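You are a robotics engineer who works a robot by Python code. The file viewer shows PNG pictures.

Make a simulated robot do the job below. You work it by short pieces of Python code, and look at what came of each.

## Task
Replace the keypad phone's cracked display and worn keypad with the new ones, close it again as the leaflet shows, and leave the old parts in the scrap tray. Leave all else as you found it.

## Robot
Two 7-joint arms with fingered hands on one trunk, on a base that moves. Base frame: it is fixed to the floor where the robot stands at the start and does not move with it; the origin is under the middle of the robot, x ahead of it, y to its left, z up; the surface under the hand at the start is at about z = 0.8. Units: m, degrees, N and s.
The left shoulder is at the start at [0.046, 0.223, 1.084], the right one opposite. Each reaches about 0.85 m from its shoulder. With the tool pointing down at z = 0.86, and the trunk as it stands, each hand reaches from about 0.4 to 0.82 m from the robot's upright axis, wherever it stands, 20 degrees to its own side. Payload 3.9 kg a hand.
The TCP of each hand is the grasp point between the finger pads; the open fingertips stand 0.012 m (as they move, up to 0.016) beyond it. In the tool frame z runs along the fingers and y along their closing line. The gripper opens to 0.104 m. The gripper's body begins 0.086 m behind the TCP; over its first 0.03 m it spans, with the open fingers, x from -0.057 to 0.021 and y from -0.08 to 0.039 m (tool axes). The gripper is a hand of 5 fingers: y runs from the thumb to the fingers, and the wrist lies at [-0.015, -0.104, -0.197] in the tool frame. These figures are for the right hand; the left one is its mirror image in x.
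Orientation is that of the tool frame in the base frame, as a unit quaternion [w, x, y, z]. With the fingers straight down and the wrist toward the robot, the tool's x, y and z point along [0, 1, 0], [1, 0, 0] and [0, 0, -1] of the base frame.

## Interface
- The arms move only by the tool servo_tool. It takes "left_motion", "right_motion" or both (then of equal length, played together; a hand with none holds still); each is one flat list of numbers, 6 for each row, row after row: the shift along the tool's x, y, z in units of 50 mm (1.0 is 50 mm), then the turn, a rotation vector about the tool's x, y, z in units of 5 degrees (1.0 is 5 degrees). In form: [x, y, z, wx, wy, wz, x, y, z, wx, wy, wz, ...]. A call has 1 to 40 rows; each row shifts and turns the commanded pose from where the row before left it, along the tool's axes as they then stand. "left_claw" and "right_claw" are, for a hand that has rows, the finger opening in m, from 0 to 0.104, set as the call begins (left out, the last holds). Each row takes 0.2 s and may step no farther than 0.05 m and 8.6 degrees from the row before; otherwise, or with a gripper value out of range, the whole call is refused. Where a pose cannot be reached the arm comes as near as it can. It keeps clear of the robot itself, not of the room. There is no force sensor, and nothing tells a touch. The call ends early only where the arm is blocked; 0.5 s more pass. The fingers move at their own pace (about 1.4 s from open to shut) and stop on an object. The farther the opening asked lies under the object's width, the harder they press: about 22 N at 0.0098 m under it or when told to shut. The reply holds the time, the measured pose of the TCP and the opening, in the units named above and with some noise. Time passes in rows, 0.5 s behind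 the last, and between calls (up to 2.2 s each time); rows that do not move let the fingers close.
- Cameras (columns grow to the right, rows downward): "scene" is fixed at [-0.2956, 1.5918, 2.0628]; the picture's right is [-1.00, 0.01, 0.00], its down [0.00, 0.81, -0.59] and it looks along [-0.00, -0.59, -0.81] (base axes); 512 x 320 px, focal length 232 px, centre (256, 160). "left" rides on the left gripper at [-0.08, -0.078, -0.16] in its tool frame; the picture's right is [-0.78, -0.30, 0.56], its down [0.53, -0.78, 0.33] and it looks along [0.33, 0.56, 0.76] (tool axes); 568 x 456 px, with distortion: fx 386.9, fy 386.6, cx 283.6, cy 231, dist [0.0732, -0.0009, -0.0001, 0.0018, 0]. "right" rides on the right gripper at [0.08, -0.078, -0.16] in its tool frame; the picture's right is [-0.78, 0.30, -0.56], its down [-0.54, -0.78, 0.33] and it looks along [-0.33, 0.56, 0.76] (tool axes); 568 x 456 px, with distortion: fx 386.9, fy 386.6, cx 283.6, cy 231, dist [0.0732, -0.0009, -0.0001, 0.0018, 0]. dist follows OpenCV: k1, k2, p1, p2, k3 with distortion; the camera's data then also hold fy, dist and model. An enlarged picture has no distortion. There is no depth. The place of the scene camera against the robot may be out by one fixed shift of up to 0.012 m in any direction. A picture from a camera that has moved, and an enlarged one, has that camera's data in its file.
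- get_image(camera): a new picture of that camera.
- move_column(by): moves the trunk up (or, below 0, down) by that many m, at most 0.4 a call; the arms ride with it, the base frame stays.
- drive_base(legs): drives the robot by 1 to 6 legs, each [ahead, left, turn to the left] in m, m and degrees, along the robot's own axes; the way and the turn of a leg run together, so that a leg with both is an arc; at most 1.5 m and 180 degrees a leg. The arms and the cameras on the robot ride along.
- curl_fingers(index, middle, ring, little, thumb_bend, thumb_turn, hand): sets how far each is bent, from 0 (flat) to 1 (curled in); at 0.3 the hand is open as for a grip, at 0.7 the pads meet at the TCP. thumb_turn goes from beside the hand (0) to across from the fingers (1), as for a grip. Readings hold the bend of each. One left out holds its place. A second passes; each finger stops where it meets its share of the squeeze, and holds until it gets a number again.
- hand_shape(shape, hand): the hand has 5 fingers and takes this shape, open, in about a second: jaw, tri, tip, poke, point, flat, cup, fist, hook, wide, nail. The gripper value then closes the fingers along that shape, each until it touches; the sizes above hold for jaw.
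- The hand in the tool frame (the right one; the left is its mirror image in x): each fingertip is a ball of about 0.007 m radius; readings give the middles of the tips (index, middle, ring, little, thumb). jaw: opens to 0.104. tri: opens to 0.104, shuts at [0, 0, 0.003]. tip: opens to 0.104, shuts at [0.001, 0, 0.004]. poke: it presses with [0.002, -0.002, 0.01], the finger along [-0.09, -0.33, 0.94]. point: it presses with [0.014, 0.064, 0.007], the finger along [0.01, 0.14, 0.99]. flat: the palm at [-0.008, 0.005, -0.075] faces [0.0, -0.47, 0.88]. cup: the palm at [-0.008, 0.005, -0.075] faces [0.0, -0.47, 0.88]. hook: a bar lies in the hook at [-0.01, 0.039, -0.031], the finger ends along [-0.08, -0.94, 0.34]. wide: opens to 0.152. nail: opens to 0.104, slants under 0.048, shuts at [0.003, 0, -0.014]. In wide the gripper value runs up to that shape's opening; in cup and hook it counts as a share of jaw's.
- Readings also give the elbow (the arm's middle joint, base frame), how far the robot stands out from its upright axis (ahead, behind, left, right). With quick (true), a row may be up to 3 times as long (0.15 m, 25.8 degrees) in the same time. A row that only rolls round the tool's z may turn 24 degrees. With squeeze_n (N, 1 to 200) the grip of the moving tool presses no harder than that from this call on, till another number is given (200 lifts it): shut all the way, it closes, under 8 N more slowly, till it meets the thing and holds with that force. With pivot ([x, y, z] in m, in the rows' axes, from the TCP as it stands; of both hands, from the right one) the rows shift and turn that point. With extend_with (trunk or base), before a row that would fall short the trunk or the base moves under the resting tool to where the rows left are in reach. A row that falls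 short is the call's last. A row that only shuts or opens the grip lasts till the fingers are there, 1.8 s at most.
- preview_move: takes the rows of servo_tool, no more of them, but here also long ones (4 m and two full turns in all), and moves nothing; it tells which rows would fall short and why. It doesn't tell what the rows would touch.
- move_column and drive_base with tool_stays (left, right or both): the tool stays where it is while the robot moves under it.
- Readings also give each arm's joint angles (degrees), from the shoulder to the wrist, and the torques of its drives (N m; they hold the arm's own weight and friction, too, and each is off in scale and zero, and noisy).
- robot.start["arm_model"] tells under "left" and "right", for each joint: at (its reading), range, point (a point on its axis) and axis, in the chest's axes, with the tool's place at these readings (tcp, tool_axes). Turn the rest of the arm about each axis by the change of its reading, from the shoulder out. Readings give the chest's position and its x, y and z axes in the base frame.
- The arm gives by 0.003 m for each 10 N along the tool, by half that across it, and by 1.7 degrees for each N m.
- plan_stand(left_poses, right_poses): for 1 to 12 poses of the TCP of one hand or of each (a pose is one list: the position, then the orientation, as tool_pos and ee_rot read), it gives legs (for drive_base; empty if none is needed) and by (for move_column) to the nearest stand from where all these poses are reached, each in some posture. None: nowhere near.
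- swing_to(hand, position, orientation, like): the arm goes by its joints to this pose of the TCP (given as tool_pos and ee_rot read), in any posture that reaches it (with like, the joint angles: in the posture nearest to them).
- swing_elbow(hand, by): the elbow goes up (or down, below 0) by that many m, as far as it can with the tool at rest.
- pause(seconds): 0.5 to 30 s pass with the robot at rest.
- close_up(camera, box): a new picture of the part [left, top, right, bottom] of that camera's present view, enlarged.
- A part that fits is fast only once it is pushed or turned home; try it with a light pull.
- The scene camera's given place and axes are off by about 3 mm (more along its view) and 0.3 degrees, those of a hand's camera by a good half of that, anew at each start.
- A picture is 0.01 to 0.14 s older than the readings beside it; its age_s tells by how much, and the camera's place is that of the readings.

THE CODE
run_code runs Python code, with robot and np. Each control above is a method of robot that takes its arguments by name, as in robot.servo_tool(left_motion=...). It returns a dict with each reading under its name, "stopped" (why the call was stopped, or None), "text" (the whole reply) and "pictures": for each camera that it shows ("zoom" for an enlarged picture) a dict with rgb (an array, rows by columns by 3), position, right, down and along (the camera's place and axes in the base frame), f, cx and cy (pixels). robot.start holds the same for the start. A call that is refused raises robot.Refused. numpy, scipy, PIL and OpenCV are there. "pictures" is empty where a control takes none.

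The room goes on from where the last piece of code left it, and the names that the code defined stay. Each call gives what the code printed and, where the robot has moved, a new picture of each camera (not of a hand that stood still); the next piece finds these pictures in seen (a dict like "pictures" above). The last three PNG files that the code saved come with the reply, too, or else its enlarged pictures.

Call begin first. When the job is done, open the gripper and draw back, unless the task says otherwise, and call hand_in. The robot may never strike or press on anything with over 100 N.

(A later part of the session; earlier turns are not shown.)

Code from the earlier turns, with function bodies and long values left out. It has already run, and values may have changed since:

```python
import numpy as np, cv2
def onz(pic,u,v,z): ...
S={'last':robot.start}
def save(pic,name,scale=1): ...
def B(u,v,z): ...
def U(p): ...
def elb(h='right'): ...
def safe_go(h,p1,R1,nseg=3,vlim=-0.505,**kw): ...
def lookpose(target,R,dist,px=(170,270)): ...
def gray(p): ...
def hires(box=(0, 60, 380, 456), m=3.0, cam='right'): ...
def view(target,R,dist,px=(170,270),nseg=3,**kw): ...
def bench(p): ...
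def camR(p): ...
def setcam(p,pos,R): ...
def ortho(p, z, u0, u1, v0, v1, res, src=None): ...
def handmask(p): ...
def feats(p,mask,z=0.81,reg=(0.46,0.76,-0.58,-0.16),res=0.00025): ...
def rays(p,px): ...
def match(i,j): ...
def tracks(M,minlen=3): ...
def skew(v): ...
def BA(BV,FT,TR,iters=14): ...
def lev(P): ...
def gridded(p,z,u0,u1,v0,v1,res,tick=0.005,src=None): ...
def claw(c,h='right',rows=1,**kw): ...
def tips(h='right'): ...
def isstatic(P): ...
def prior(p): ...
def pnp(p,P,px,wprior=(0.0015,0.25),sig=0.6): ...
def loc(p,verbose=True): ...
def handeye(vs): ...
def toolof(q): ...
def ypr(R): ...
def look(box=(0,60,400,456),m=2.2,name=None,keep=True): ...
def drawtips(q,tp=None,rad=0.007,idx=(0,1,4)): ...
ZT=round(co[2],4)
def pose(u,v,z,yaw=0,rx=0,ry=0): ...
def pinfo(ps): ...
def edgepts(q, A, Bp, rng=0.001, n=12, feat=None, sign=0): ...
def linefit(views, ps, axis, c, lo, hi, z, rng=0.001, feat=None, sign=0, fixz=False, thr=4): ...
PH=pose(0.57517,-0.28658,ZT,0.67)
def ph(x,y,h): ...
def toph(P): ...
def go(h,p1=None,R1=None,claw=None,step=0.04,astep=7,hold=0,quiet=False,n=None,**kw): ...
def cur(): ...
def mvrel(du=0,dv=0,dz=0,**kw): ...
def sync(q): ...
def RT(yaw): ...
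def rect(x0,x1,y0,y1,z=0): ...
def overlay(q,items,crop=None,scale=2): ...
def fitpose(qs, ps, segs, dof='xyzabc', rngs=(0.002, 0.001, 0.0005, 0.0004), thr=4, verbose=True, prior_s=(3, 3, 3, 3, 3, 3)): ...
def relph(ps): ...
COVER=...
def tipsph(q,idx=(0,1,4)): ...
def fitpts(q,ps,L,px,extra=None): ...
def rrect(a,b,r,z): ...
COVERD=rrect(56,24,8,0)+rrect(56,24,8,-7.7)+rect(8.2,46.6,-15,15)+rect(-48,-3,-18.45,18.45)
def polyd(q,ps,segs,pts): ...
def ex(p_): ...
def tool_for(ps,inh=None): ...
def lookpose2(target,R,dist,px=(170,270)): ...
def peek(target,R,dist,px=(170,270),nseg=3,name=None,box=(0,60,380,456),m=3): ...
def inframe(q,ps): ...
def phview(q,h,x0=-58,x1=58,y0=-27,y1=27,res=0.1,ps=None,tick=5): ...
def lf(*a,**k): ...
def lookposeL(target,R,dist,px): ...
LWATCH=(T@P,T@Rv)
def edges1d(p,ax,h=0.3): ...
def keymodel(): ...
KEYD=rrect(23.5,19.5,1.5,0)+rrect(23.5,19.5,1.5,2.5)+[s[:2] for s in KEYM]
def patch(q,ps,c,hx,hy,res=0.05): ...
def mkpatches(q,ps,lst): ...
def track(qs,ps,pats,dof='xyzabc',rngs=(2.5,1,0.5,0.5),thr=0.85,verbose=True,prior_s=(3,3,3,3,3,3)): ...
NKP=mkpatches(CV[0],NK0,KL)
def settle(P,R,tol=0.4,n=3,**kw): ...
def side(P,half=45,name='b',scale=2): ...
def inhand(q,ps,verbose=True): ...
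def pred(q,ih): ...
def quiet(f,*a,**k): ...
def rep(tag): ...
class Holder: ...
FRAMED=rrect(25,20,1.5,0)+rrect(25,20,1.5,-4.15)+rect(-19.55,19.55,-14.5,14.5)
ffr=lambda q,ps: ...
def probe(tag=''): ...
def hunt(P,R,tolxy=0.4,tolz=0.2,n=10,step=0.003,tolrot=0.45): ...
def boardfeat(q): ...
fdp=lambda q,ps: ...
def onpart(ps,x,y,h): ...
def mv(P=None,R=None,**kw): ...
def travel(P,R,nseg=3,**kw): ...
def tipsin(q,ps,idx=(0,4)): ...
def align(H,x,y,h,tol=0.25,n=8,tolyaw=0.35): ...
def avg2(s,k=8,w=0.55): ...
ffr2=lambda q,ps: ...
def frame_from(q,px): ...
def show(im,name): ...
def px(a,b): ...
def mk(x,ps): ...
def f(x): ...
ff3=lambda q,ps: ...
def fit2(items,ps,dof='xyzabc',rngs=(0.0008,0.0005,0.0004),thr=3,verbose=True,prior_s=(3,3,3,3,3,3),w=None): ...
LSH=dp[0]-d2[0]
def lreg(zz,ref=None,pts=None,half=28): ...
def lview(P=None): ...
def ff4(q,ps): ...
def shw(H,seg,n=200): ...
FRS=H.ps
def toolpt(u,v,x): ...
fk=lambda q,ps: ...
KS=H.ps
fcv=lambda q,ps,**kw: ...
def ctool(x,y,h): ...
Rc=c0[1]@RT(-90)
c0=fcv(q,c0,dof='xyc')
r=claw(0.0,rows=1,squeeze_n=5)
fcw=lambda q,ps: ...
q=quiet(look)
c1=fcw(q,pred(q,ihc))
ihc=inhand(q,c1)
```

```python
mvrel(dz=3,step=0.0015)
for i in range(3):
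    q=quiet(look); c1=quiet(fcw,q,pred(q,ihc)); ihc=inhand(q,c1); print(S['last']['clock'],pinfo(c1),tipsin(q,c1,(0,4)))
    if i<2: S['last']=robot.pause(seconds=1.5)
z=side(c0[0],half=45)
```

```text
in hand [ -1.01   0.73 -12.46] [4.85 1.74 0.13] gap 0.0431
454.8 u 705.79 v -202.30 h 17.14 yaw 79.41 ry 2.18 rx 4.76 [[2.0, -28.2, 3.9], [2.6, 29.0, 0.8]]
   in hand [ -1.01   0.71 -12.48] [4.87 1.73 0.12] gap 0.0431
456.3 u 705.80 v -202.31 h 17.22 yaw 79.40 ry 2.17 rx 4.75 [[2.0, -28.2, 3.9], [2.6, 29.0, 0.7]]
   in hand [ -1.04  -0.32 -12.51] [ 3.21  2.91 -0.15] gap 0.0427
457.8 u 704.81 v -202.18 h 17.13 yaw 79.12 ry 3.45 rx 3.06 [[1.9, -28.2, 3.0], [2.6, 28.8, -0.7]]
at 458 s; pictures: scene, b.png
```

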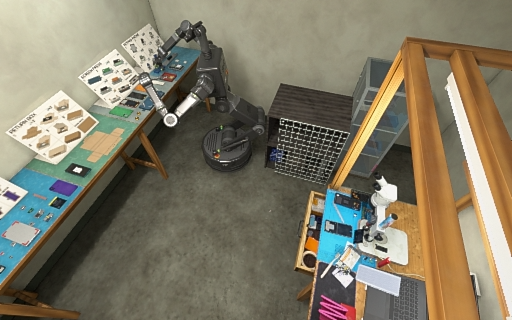

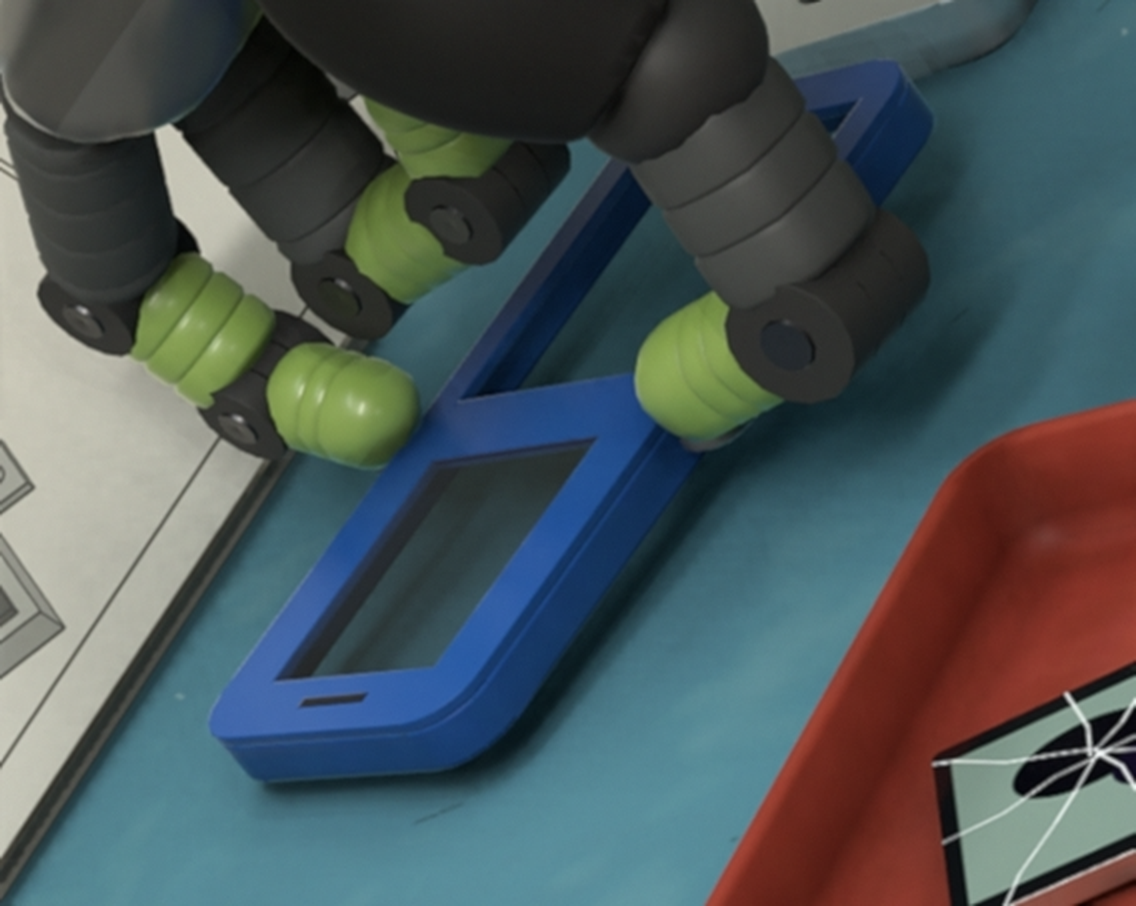

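```python
for i in range(5):
    S['last']=robot.pause(seconds=1.5)
    q=quiet(look); c1=quiet(fcw,q,pred(q,ihc)); ihc=inhand(q,c1); print(S['last']['clock'],pinfo(c1),tipsin(q,c1,(0,4)),np.array(S['last']['right_fingertips'])[[0,4]].tolist())
z=side(c0[0],half=45)
```

```text
in hand [ -1.02  -0.33 -12.54] [ 3.23  2.87 -0.13] gap 0.0427
459.3 u 704.80 v -202.11 h 17.27 yaw 79.15 ry 3.42 rx 3.15 [[1.9, -28.2, 3.0], [2.6, 28.8, -0.7]] [[0.0009, 0.028, -0.0138], [0.0016, -0.0291, -0.0133]]
   in hand [ -1.02  -0.33 -12.54] [ 3.22  2.89 -0.14] gap 0.0427
460.8 u 704.83 v -202.13 h 17.36 yaw 79.15 ry 3.31 rx 3.09 [[1.9, -28.2, 2.9], [2.6, 28.8, -0.7]] [[0.0009, 0.028, -0.0138], [0.0016, -0.0291, -0.0133]]
   in hand [ -1.04  -0.28 -12.41] [ 3.09  2.91 -0.15] gap 0.0427
462.3 u 705.12 v -202.33 h 16.66 yaw 79.06 ry 3.44 rx 2.89 [[1.9, -28.2, 3.0], [2.6, 28.8, -0.5]] [[0.0009, 0.028, -0.0138], [0.0016, -0.0291, -0.0133]]
   in hand [ -1.07  -0.21 -12.25] [ 2.92  3.01 -0.19] gap 0.0427
463.8 u 704.90 v -202.22 h 16.97 yaw 79.06 ry 3.51 rx 2.81 [[1.9, -28.1, 3.1], [2.6, 28.9, -0.3]] [[0.0009, 0.028, -0.0138], [0.0016, -0.0291, -0.0133]]
   in hand [ -1.03  -0.33 -12.53] [ 3.21  2.89 -0.14] gap 0.0427
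465.3 u 704.80 v -202.14 h 17.25 yaw 79.14 ry 3.34 rx 3.08 [[1.9, -28.2, 3.0], [2.6, 28.8, -0.7]] [[0.0009, 0.028, -0.0138], [0.0016, -0.0291, -0.0133]]
at 465 s; pictures: scene, b.png
```

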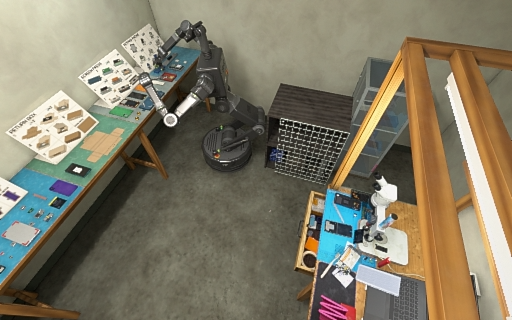

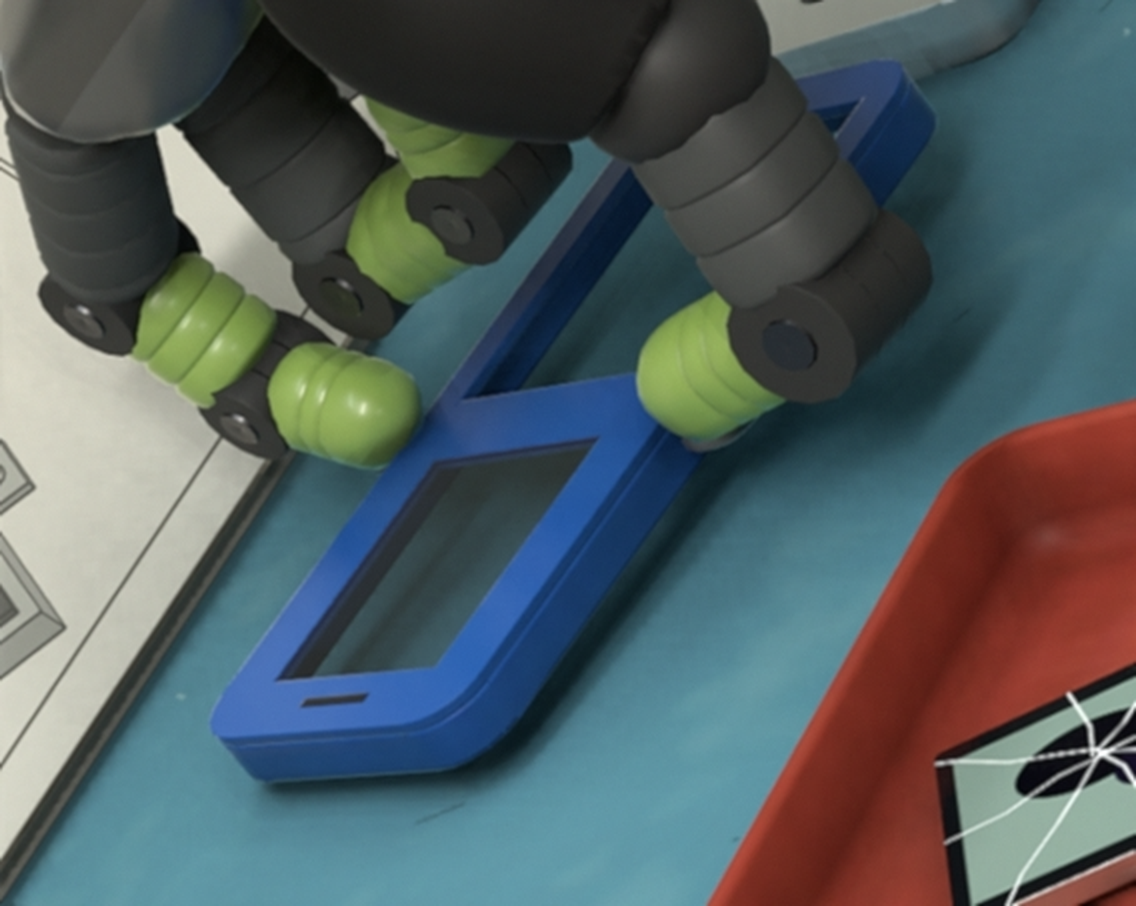

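```python
sync(q)
mvrel(dz=31,step=0.006)
ihb=(ihc[0]+np.array([-0.3,0.4,0.9])/1000, ihc[1])
P,R=tool_for((ph(0,0,48),PH[1]),ihb)
travel(P,R,nseg=3,step=0.015,astep=5)
S['last']=robot.pause(seconds=0.5)
H=Holder(fcw,ihc); H.see('over')
go('left',*LWATCH,step=0.03,quiet=True)
S['last']=robot.pause(seconds=0.5)
H.see('over')
S['lz']=side(ph(0,0,33),half=85,name=None); S['lz']['position']=S['lz']['position']+LSH
show(overlay(H.q,[(H.ps,COVERD,(255,255,0))],scale=1),'a')
show(overlay(S['lz'],[(H.ps,COVERD,(255,255,0)),(KS,KEYD,(255,0,0)),(FRS,FRAMED,(255,0,0))],scale=2),'b')
```

```text
elbow [ 0.377 -0.366  1.189] joints [-50.9, 130.2, 33.0, 99.1, 82.3, -89.6, 150.1]
over part x 1.08 y -0.35 h 49.27 yaw 0.97 ry 1.82 rx 0.27 | tool [ 2.53 -0.83 37.17] inh [ -0.88   0.19 -12.17] [3.47 4.48 0.61] n 88 11 gap 0.0427
over part x 1.09 y -0.40 h 48.29 yaw 0.97 ry 1.77 rx 0.13 | tool [ 2.58 -0.83 36.38] inh [ -0.93   0.23 -11.98] [3.35 4.45 0.58] n 77 11 gap 0.0427
at 475 s; pictures: scene, right, left, a.png, b.png
```

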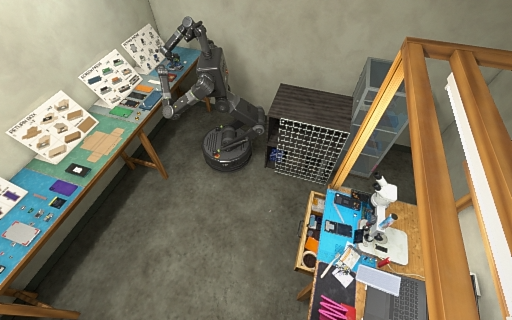

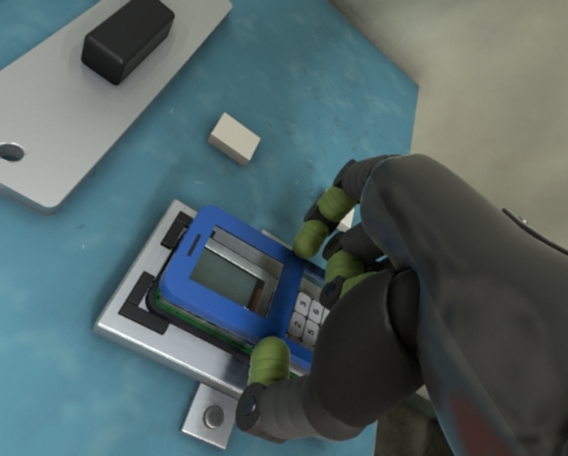

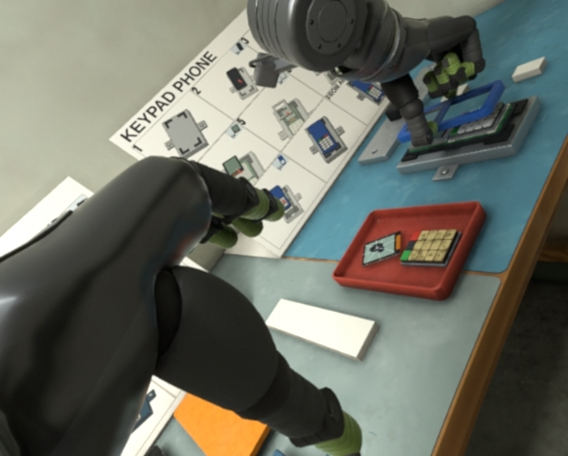

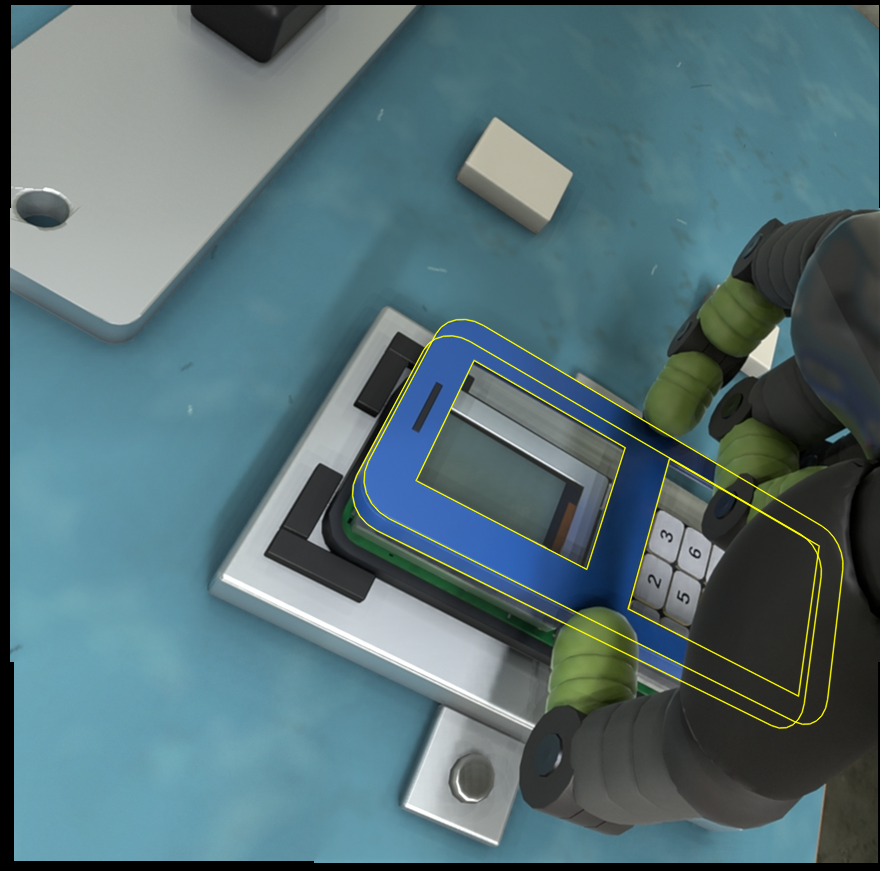

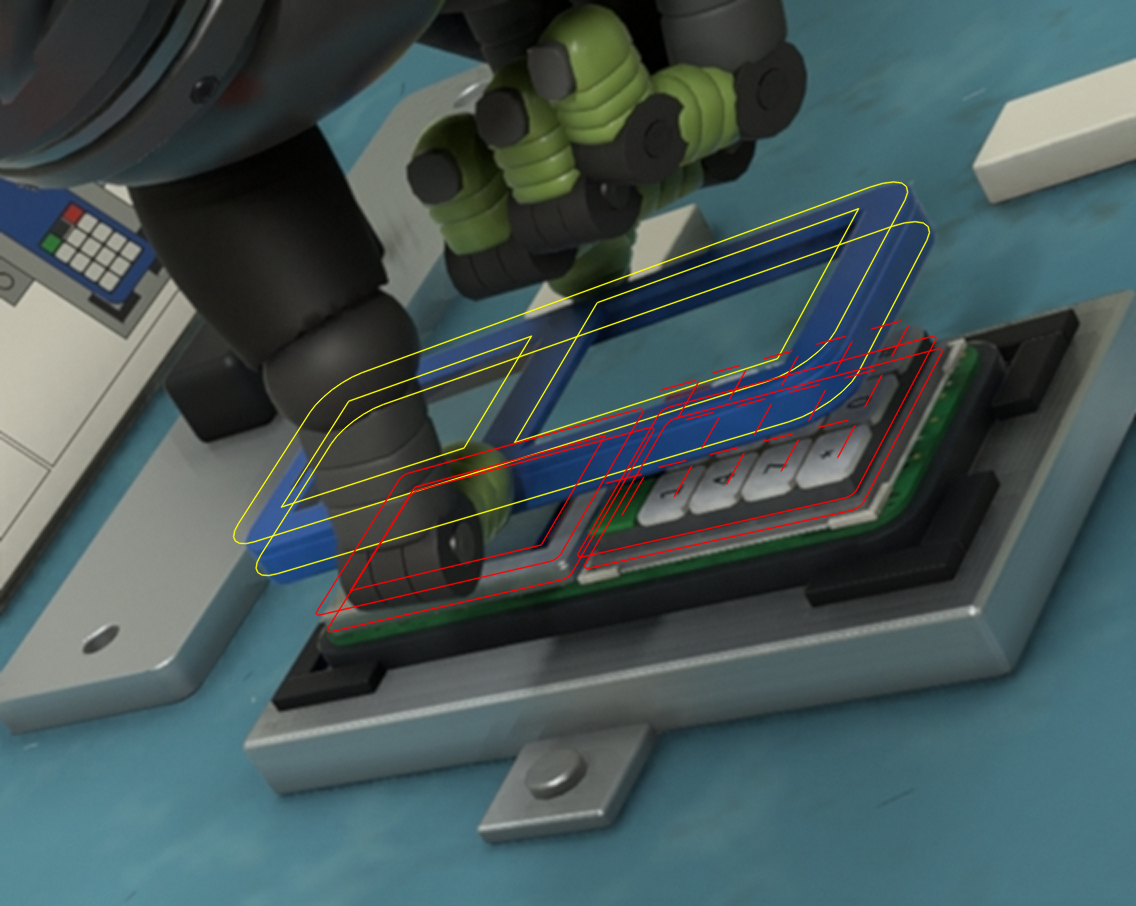

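```python
lz=S['lz']
KT=(ph(-25.55,-0.15,21.45),PH[1]); 
PHL=[((-25.55-20,19.35,24.0),(-25.55+20,19.35,24.0),None),((-25.55-23.5,-15,24.0),(-25.55-23.5,15,24.0),None),
     ((-25.55-14,19.35,21.5),(-25.55+14,19.35,21.5),None),((-25.55-23.5,-10,21.5),(-25.55-23.5,10,21.5),None),
     ((3,20.0,21.4),(14,20.0,21.4),None),((1.05,10,21.4),(1.05,17,21.4),None)]
p_=(ph(0,0,0),PH[1]); d2=fit2([(lz,PHL[2:])],p_,dof='xyz',prior_s=(1,)*6,rngs=(0.0008,0.0005,0.0004)); print((p_[0]-d2[0])*1000)
lz2=dict(lz); lz2['position']=lz['position']+p_[0]-d2[0]
BL=[-0.7,0,0.7]
CL=[((-45,-24,0),(-15,-24,0),BL),((10,-24,0),(22,-24,0),BL),((-56,-14,-7.7),(-56,14,-7.7),BL),((-45,24,-7.7),(-6,24,-7.7),BL),((41,24,-7.7),(47,24,-7.7),BL),
    ((-45,18.45,0),(-6,18.45,0),BL),((-48,-8,0),(-48,16,0),BL),((56,4,0),(56,15,0),BL)]
cj=fit2([(H.q,COVER),(lz2,CL)],H.ps,rngs=(0.002,0.001,0.0005,0.0004)); inhand(H.q,cj); relph(cj)
show(overlay(lz2,[(cj,COVERD,(255,255,0)),(p_,PHL,(255,0,0))],crop=(100,70,520,340),scale=3),'b')
show(overlay(H.q,[(cj,COVERD,(255,255,0))],crop=(320,290,760,720),scale=2.3),'a')
```

```text
fit u 575.64 v -285.81 h -0.45 yaw 0.67 ry 0.00 rx 0.00 | n 33 in 33 med 0.13 sd [0.97 1.49 1.03]
[-0.47187516 -0.76964791  0.44940893]
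fit u 575.95 v -287.36 h 47.53 yaw 1.83 ry 1.35 rx -0.24 | n 321 in 278 med 0.41 sd [0.03 0.04 0.06 0.09 0.11 0.07]
   in hand [ -1.28   0.57 -11.21] [2.99 4.03 0.77] gap 0.0427
   in phone frame: x 0.77 y -0.79 h 47.53 yaw 1.16 ry 1.35 rx -0.24
at 475 s; pictures: b.png, a.png
```

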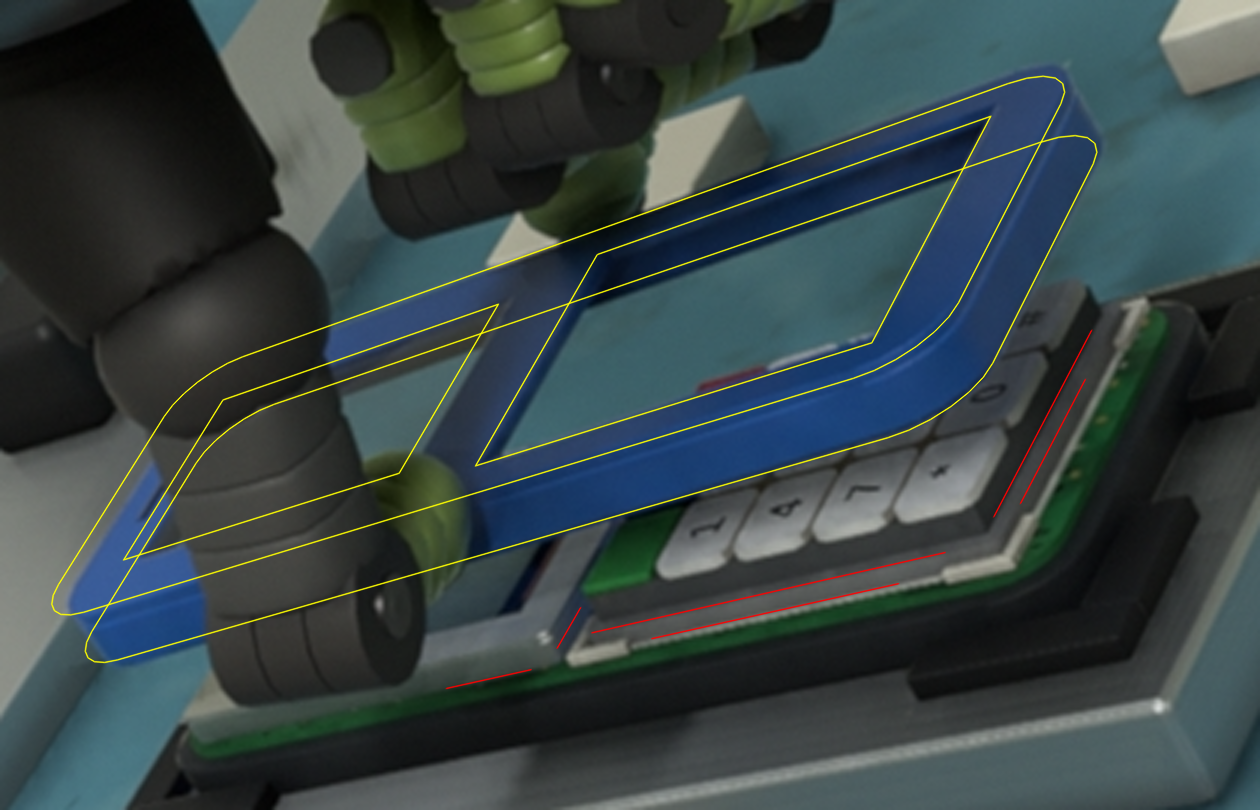

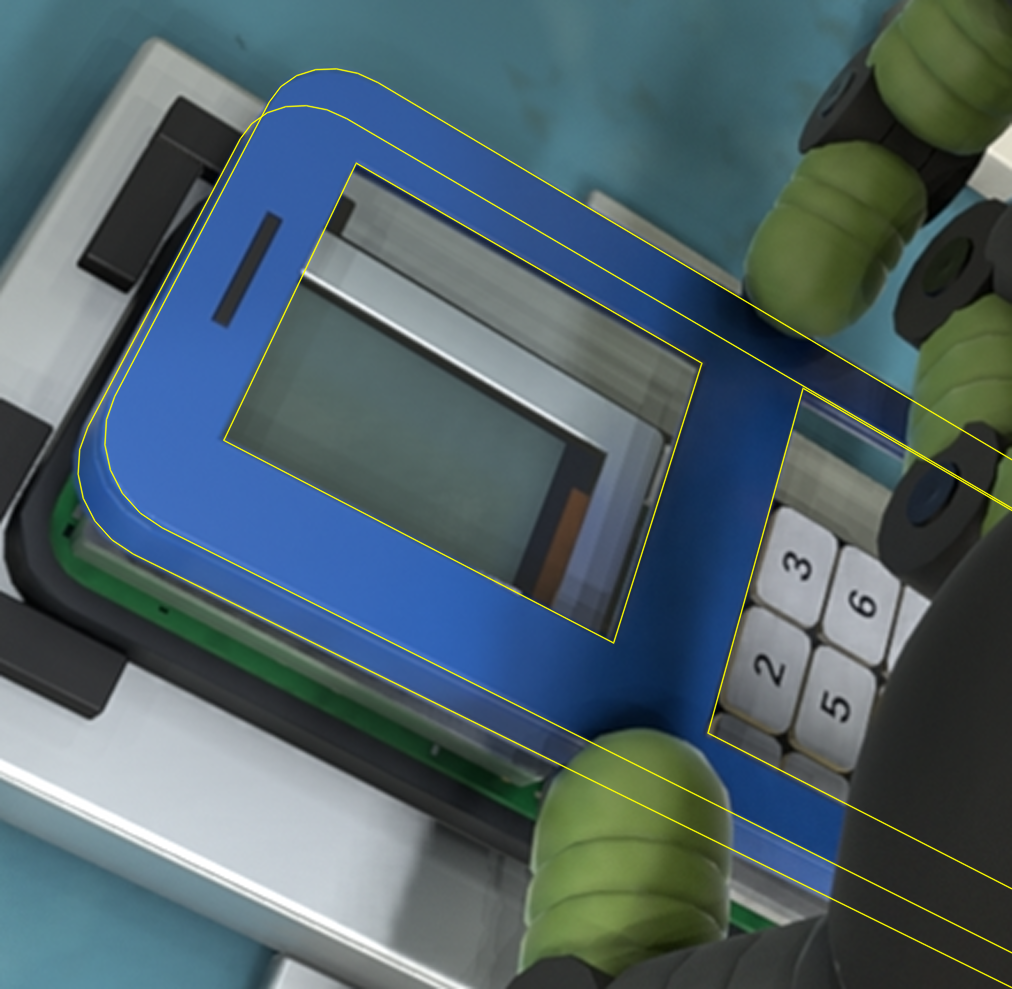

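```python
LSH=LSH+p_[0]-d2[0]; LREF=dict(lz2)
def b2(a,b): return a/2,b/2
LPTS=[onz(LREF,*b2(*pp),ZT+hh) for pp,hh in (((860,520),0.022),((950,570),0.016),((810,595),0.016),((560,775),0.004),((375,680),0.016))]
def lview(P=None):
    zz=side(ph(0,0,33),half=85,name=None); zz['position']=zz['position']+LSH
    return lreg(zz,half=14)
def fc4(q,ps):
    S['lz']=lview(); S['c1']=fitpose(q,ps,COVER,rngs=(0.002,0.001,0.0005,0.0004)); return fit2([(q,COVER),(S['lz'],CL)],S['c1'],rngs=(0.0015,0.001,0.0005,0.0004))
H.fn=fc4; H.ih=inhand(H.q,cj); H.offs=H.offs[-1:]
H.to(0,0,40); H.see('40'); relph(S['c1'])
H.to(0,0,35.5); H.see('35.5'); relph(S['c1']); print(S['lz']['sh'],S['lz']['nreg'])
seat=(ph(0,0,28.5),PH[1])
show(overlay(S['lz'],[(H.ps,COVERD,(255,255,0)),((ph(26.0,-0.05,25.5),PH[1]),FRAMED,(255,0,0))],crop=(110,100,520,360),scale=3),'b')
show(overlay(H.q,[(H.ps,COVERD,(255,255,0))],crop=(320,290,760,720),scale=2.3),'a')
```

```text
in hand [ -1.28   0.57 -11.21] [2.99 4.03 0.77] gap 0.0427
40 part x 0.30 y 0.38 h 39.53 yaw -1.00 ry -0.45 rx 0.60 | tool [ 1.96  0.58 28.35] inh [ -0.83   0.73 -11.25] [ 3.2   3.75 -0.22] n 90 11 gap 0.0427
   in phone frame: x 0.58 y 0.80 h 40.20 yaw -1.47 ry 0.16 rx 0.80
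35.5 part x 1.27 y 0.90 h 35.95 yaw -0.89 ry 0.75 rx -0.57 | tool [ 2.66  0.64 24.5 ] inh [ -0.64   0.43 -11.51] [ 2.81  4.52 -0.87] n 91 11 gap 0.0427
   in phone frame: x 1.48 y 1.14 h 36.57 yaw -0.71 ry 0.64 rx 0.12
[-0.00289215 -0.09681386  0.04666395] 5
at 477 s; pictures: scene, right, b.png, a.png
```

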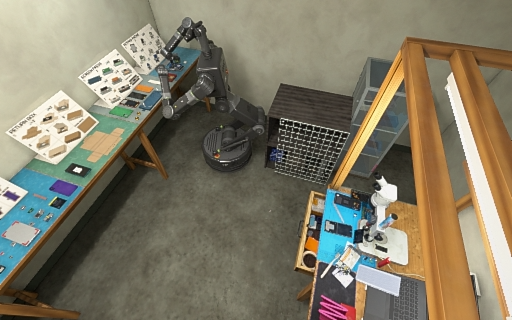

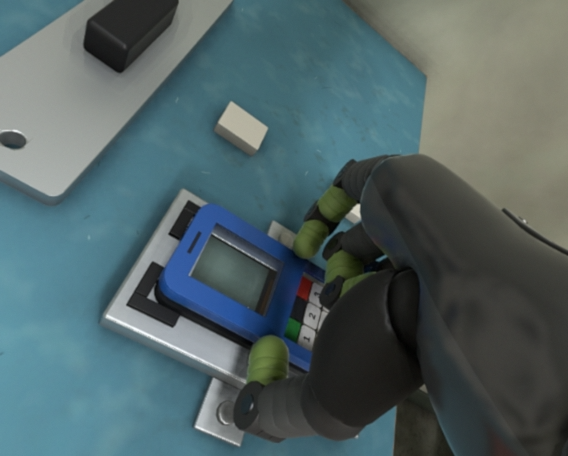

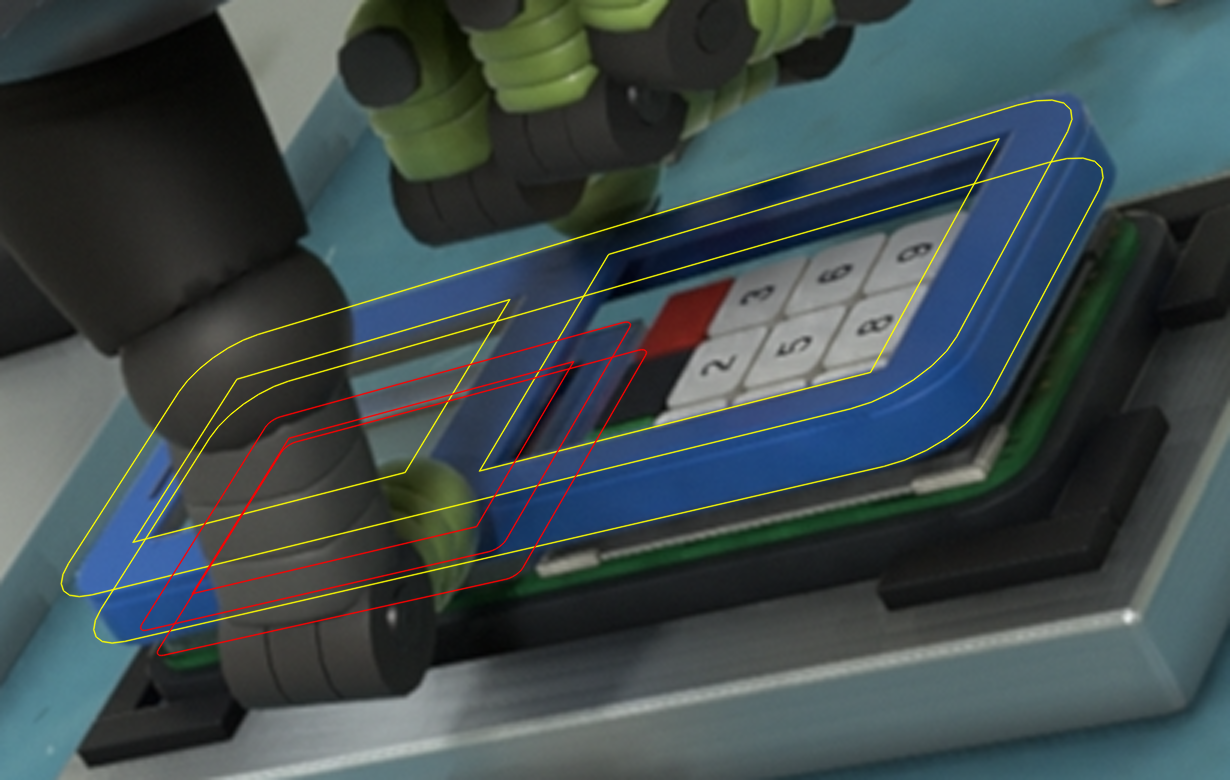

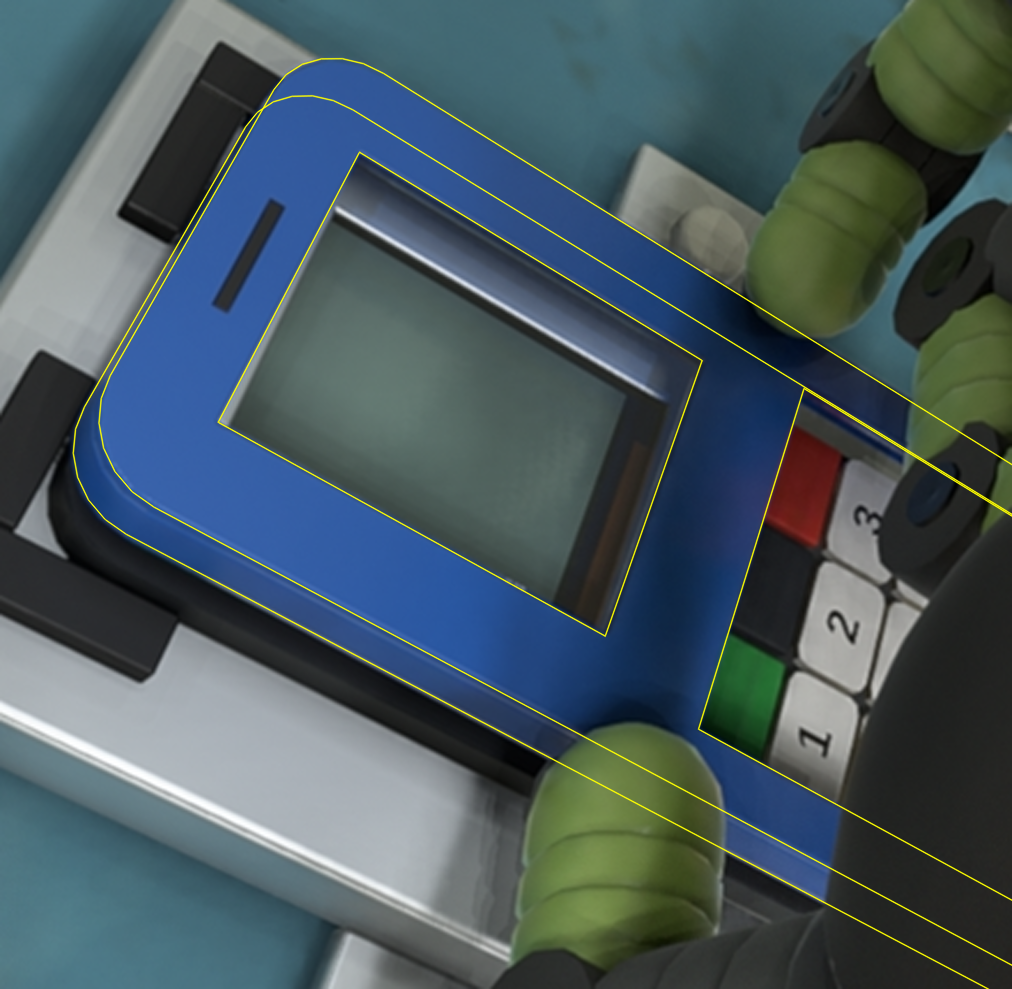

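```python
lz=S['lz']
KT=(ph(-25.55,-0.15,21.45),PH[1])
kl=track(lz,KT,NKP,dof='xyz',rngs=(2.5,1.5,1,0.5),thr=0.75,prior_s=(1,)*6); print((KT[0]-kl[0])*1000, toph(kl[0]))
lz3=dict(lz); lz3['position']=lz['position']+KT[0]-kl[0]
cj=fit2([(H.q,COVER),(lz3,CL)],H.ps,rngs=(0.002,0.001,0.0005,0.0004)); inhand(H.q,cj); relph(cj)
show(overlay(lz3,[(cj,COVERD,(255,255,0)),((ph(26.0,-0.05,25.5),PH[1]),FRAMED,(255,0,0)),(KT,KEYD,(0,255,0))],crop=(110,100,520,360),scale=3),'b')
print(S['last']['right_fingertips'],S['last']['right_bend'])
kr=track(H.q,KS,NKP,dof='xy'); relph(kr)
```

```text
track u 548.26 v -287.73 h 20.89 yaw 0.67 ry 0.00 rx 0.00 | n 6 rms 0.04 sd [0.41 0.62 0.39]
[1.36421933 0.69772521 0.56490276] [-26.92228487  -0.83172509  20.88509724]
fit u 576.43 v -285.64 h 36.01 yaw -0.39 ry 1.06 rx -0.55 | n 361 in 311 med 0.28 sd [0.02 0.02 0.03 0.06 0.05 0.04]
   in hand [ -0.63   0.4  -11.58] [ 2.83  4.83 -1.03] gap 0.0427
   in phone frame: x 1.27 y 0.93 h 36.01 yaw -1.06 ry 1.06 rx -0.55
[[0.002, 0.029, -0.0144], [-0.0092, -0.003, -0.0566], [-0.0249, -0.0051, -0.0638], [-0.0366, -0.006, -0.069], [0.0016, -0.0288, -0.0151]] [0.63, 1.0, 1.0, 1.0, 0.42, 1.0]
track u 549.94 v -286.89 h 22.02 yaw 0.67 ry -0.32 rx 0.07 | n 1 rms 0.00 sd [0.03 0.03]
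   in phone frame: x -25.23 y -0.01 h 22.02 yaw 0.00 ry -0.32 rx 0.07
at 477 s; pictures: b.png
```

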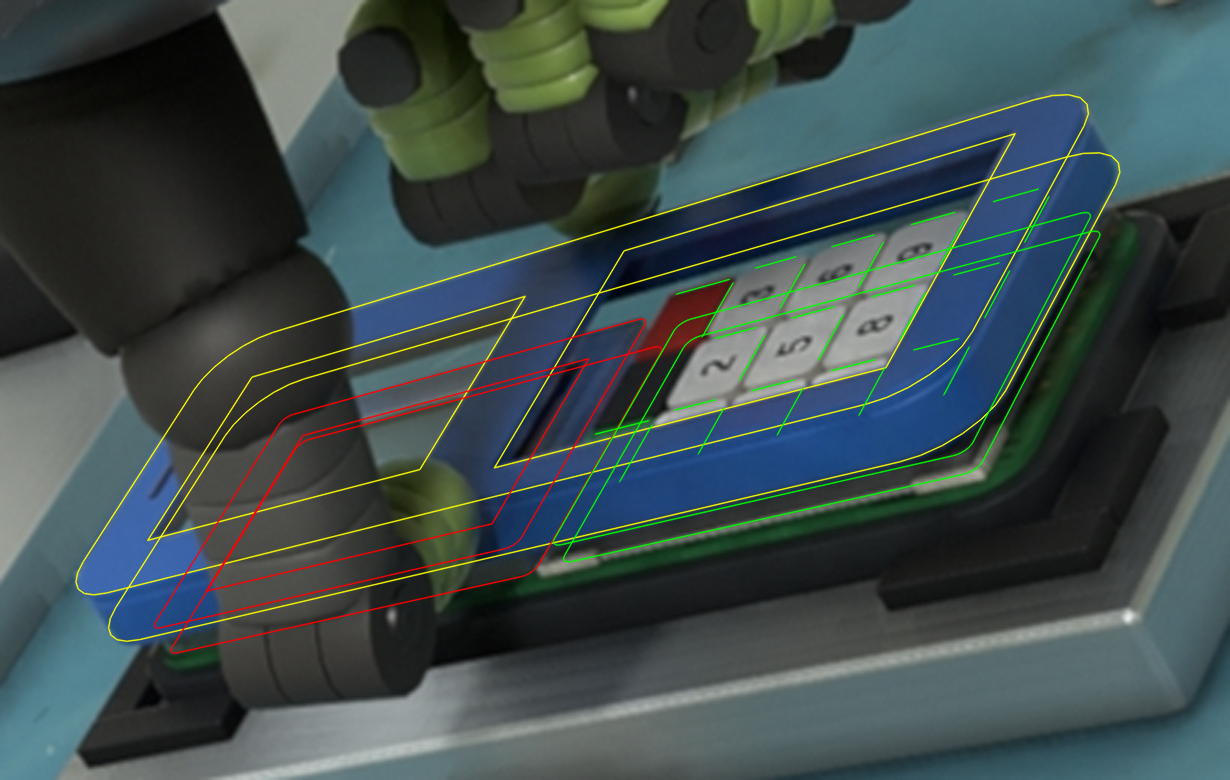

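```python
dsh=KT[0]-kl[0]; LSH=LSH+dsh; LREF=dict(lz2); LREF['position']=lz2['position']+dsh; LPTS=[p_+dsh for p_ in LPTS]
H.ih=inhand(H.q,cj)
H.to(0,0,33.5); H.see('33.5'); print(S['lz']['sh'],np.array(S['last']['right_fingertips'])[[0,4]].tolist())
H.to(0,0,32.3); H.see('32.3'); print(S['lz']['sh'],np.array(S['last']['right_fingertips'])[[0,4]].tolist())
def shc():
    show(overlay(S['lz'],[(H.ps,COVERD,(255,255,0))],crop=(110,100,520,360),scale=3),'b')
    show(overlay(H.q,[(H.ps,COVERD,(255,255,0))],crop=(320,290,760,720),scale=2.3),'a')
shc()
```

```text
in hand [ -0.63   0.4  -11.58] [ 2.83  4.83 -1.03] gap 0.0427
33.5 part x 0.55 y 0.38 h 33.22 yaw 0.17 ry -0.15 rx -0.01 | tool [ 2.15  0.15 21.6 ] inh [ -0.57   0.34 -11.71] [ 2.86  4.95 -1.07] n 79 1 gap 0.0427
[ 0.01093437 -0.03192437  0.05020787] [[0.002, 0.029, -0.0144], [0.0016, -0.0288, -0.0151]]
32.3 part x -0.48 y -0.78 h 32.27 yaw 0.10 ry -0.12 rx -0.06 | tool [ 1.22 -0.91 20.88] inh [ -0.69   0.41 -11.49] [ 2.73  4.92 -1.1 ] n 78 1 gap 0.0427
[-0.01923543 -0.00967403 -0.02891656] [[0.002, 0.029, -0.0144], [0.0016, -0.0288, -0.0151]]
at 478 s; pictures: scene, right, b.png, a.png
```

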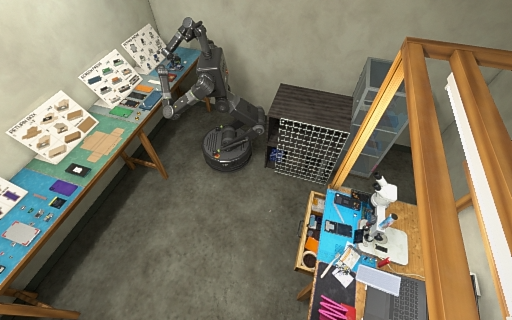

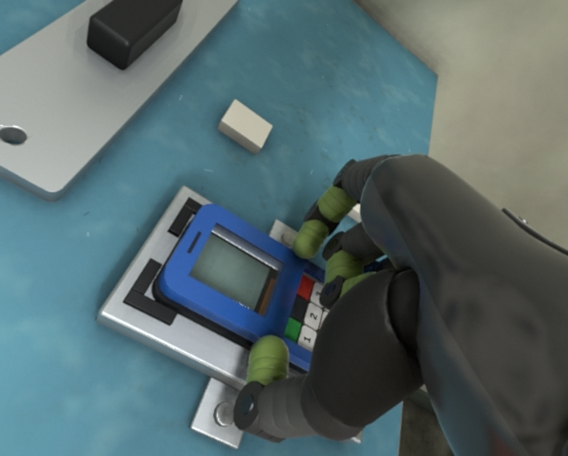

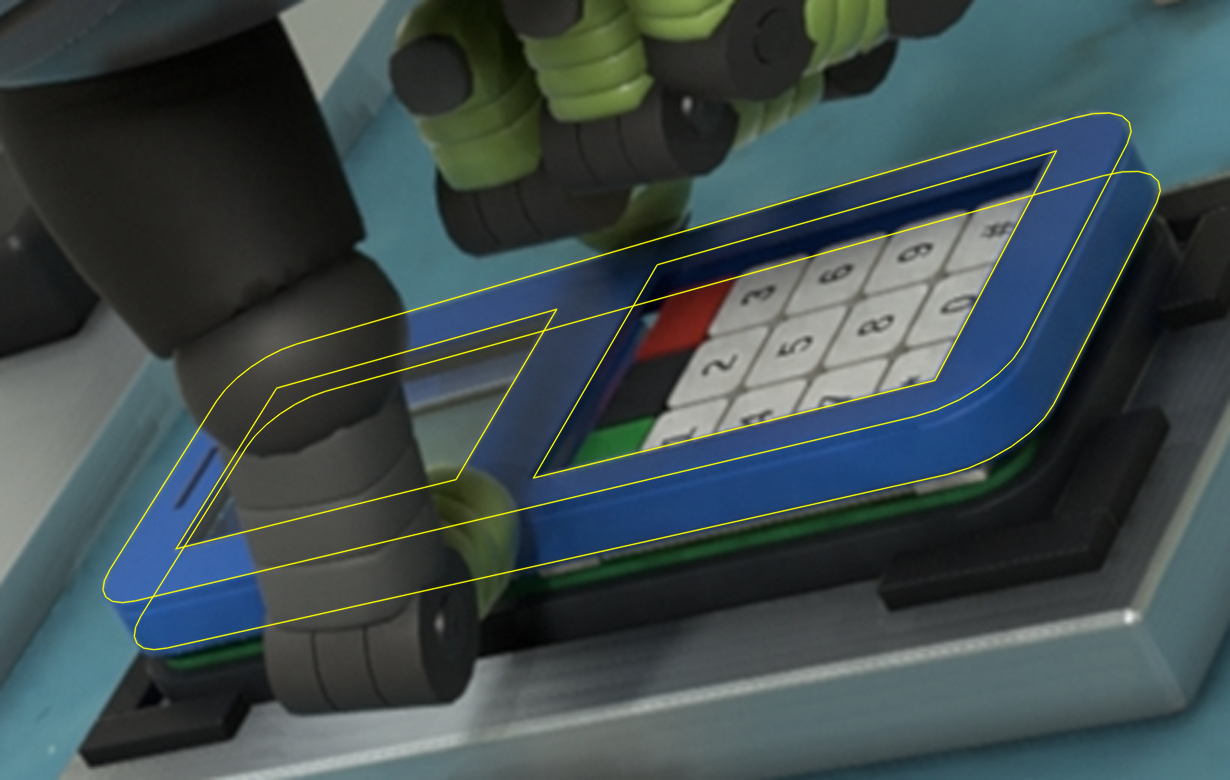

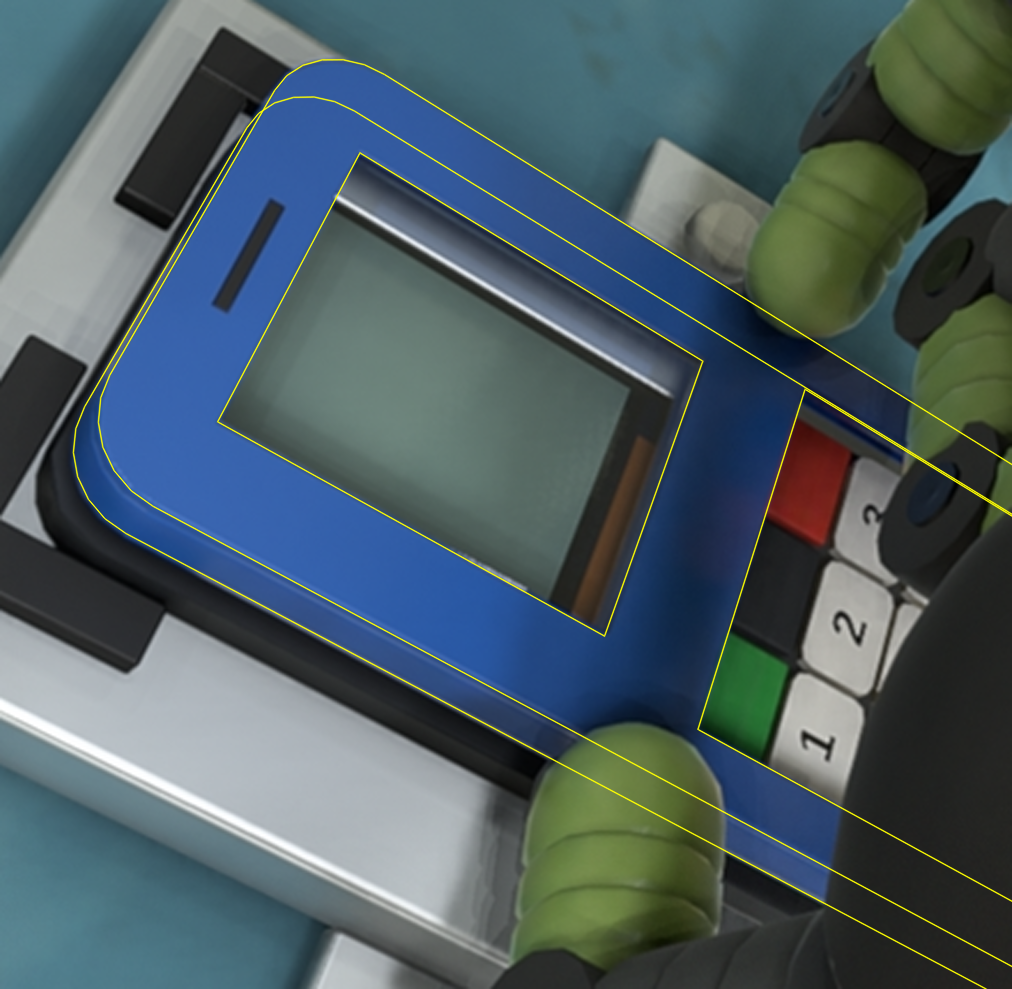

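```python
for i in range(6):
    H.to(0,0,31.2,step=0.002); H.see('h%d'%i)
    if abs(H.p[0])<0.3 and abs(H.p[1])<0.3 and np.abs(H.e).max()<0.35: break
shc()
```

```text
h0 part x -0.04 y 0.74 h 30.91 yaw 0.04 ry -0.05 rx -0.01 | tool [ 1.6   0.52 19.33] inh [ -0.61   0.33 -11.68] [ 2.86  5.04 -1.15] n 77 1 gap 0.0427
h1 part x 0.10 y -0.17 h 31.32 yaw 0.09 ry -0.07 rx -0.03 | tool [ 1.77 -0.34 19.87] inh [ -0.66   0.37 -11.55] [ 2.77  4.97 -1.14] n 76 1 gap 0.0427
at 479 s; pictures: scene, b.png, a.png
```

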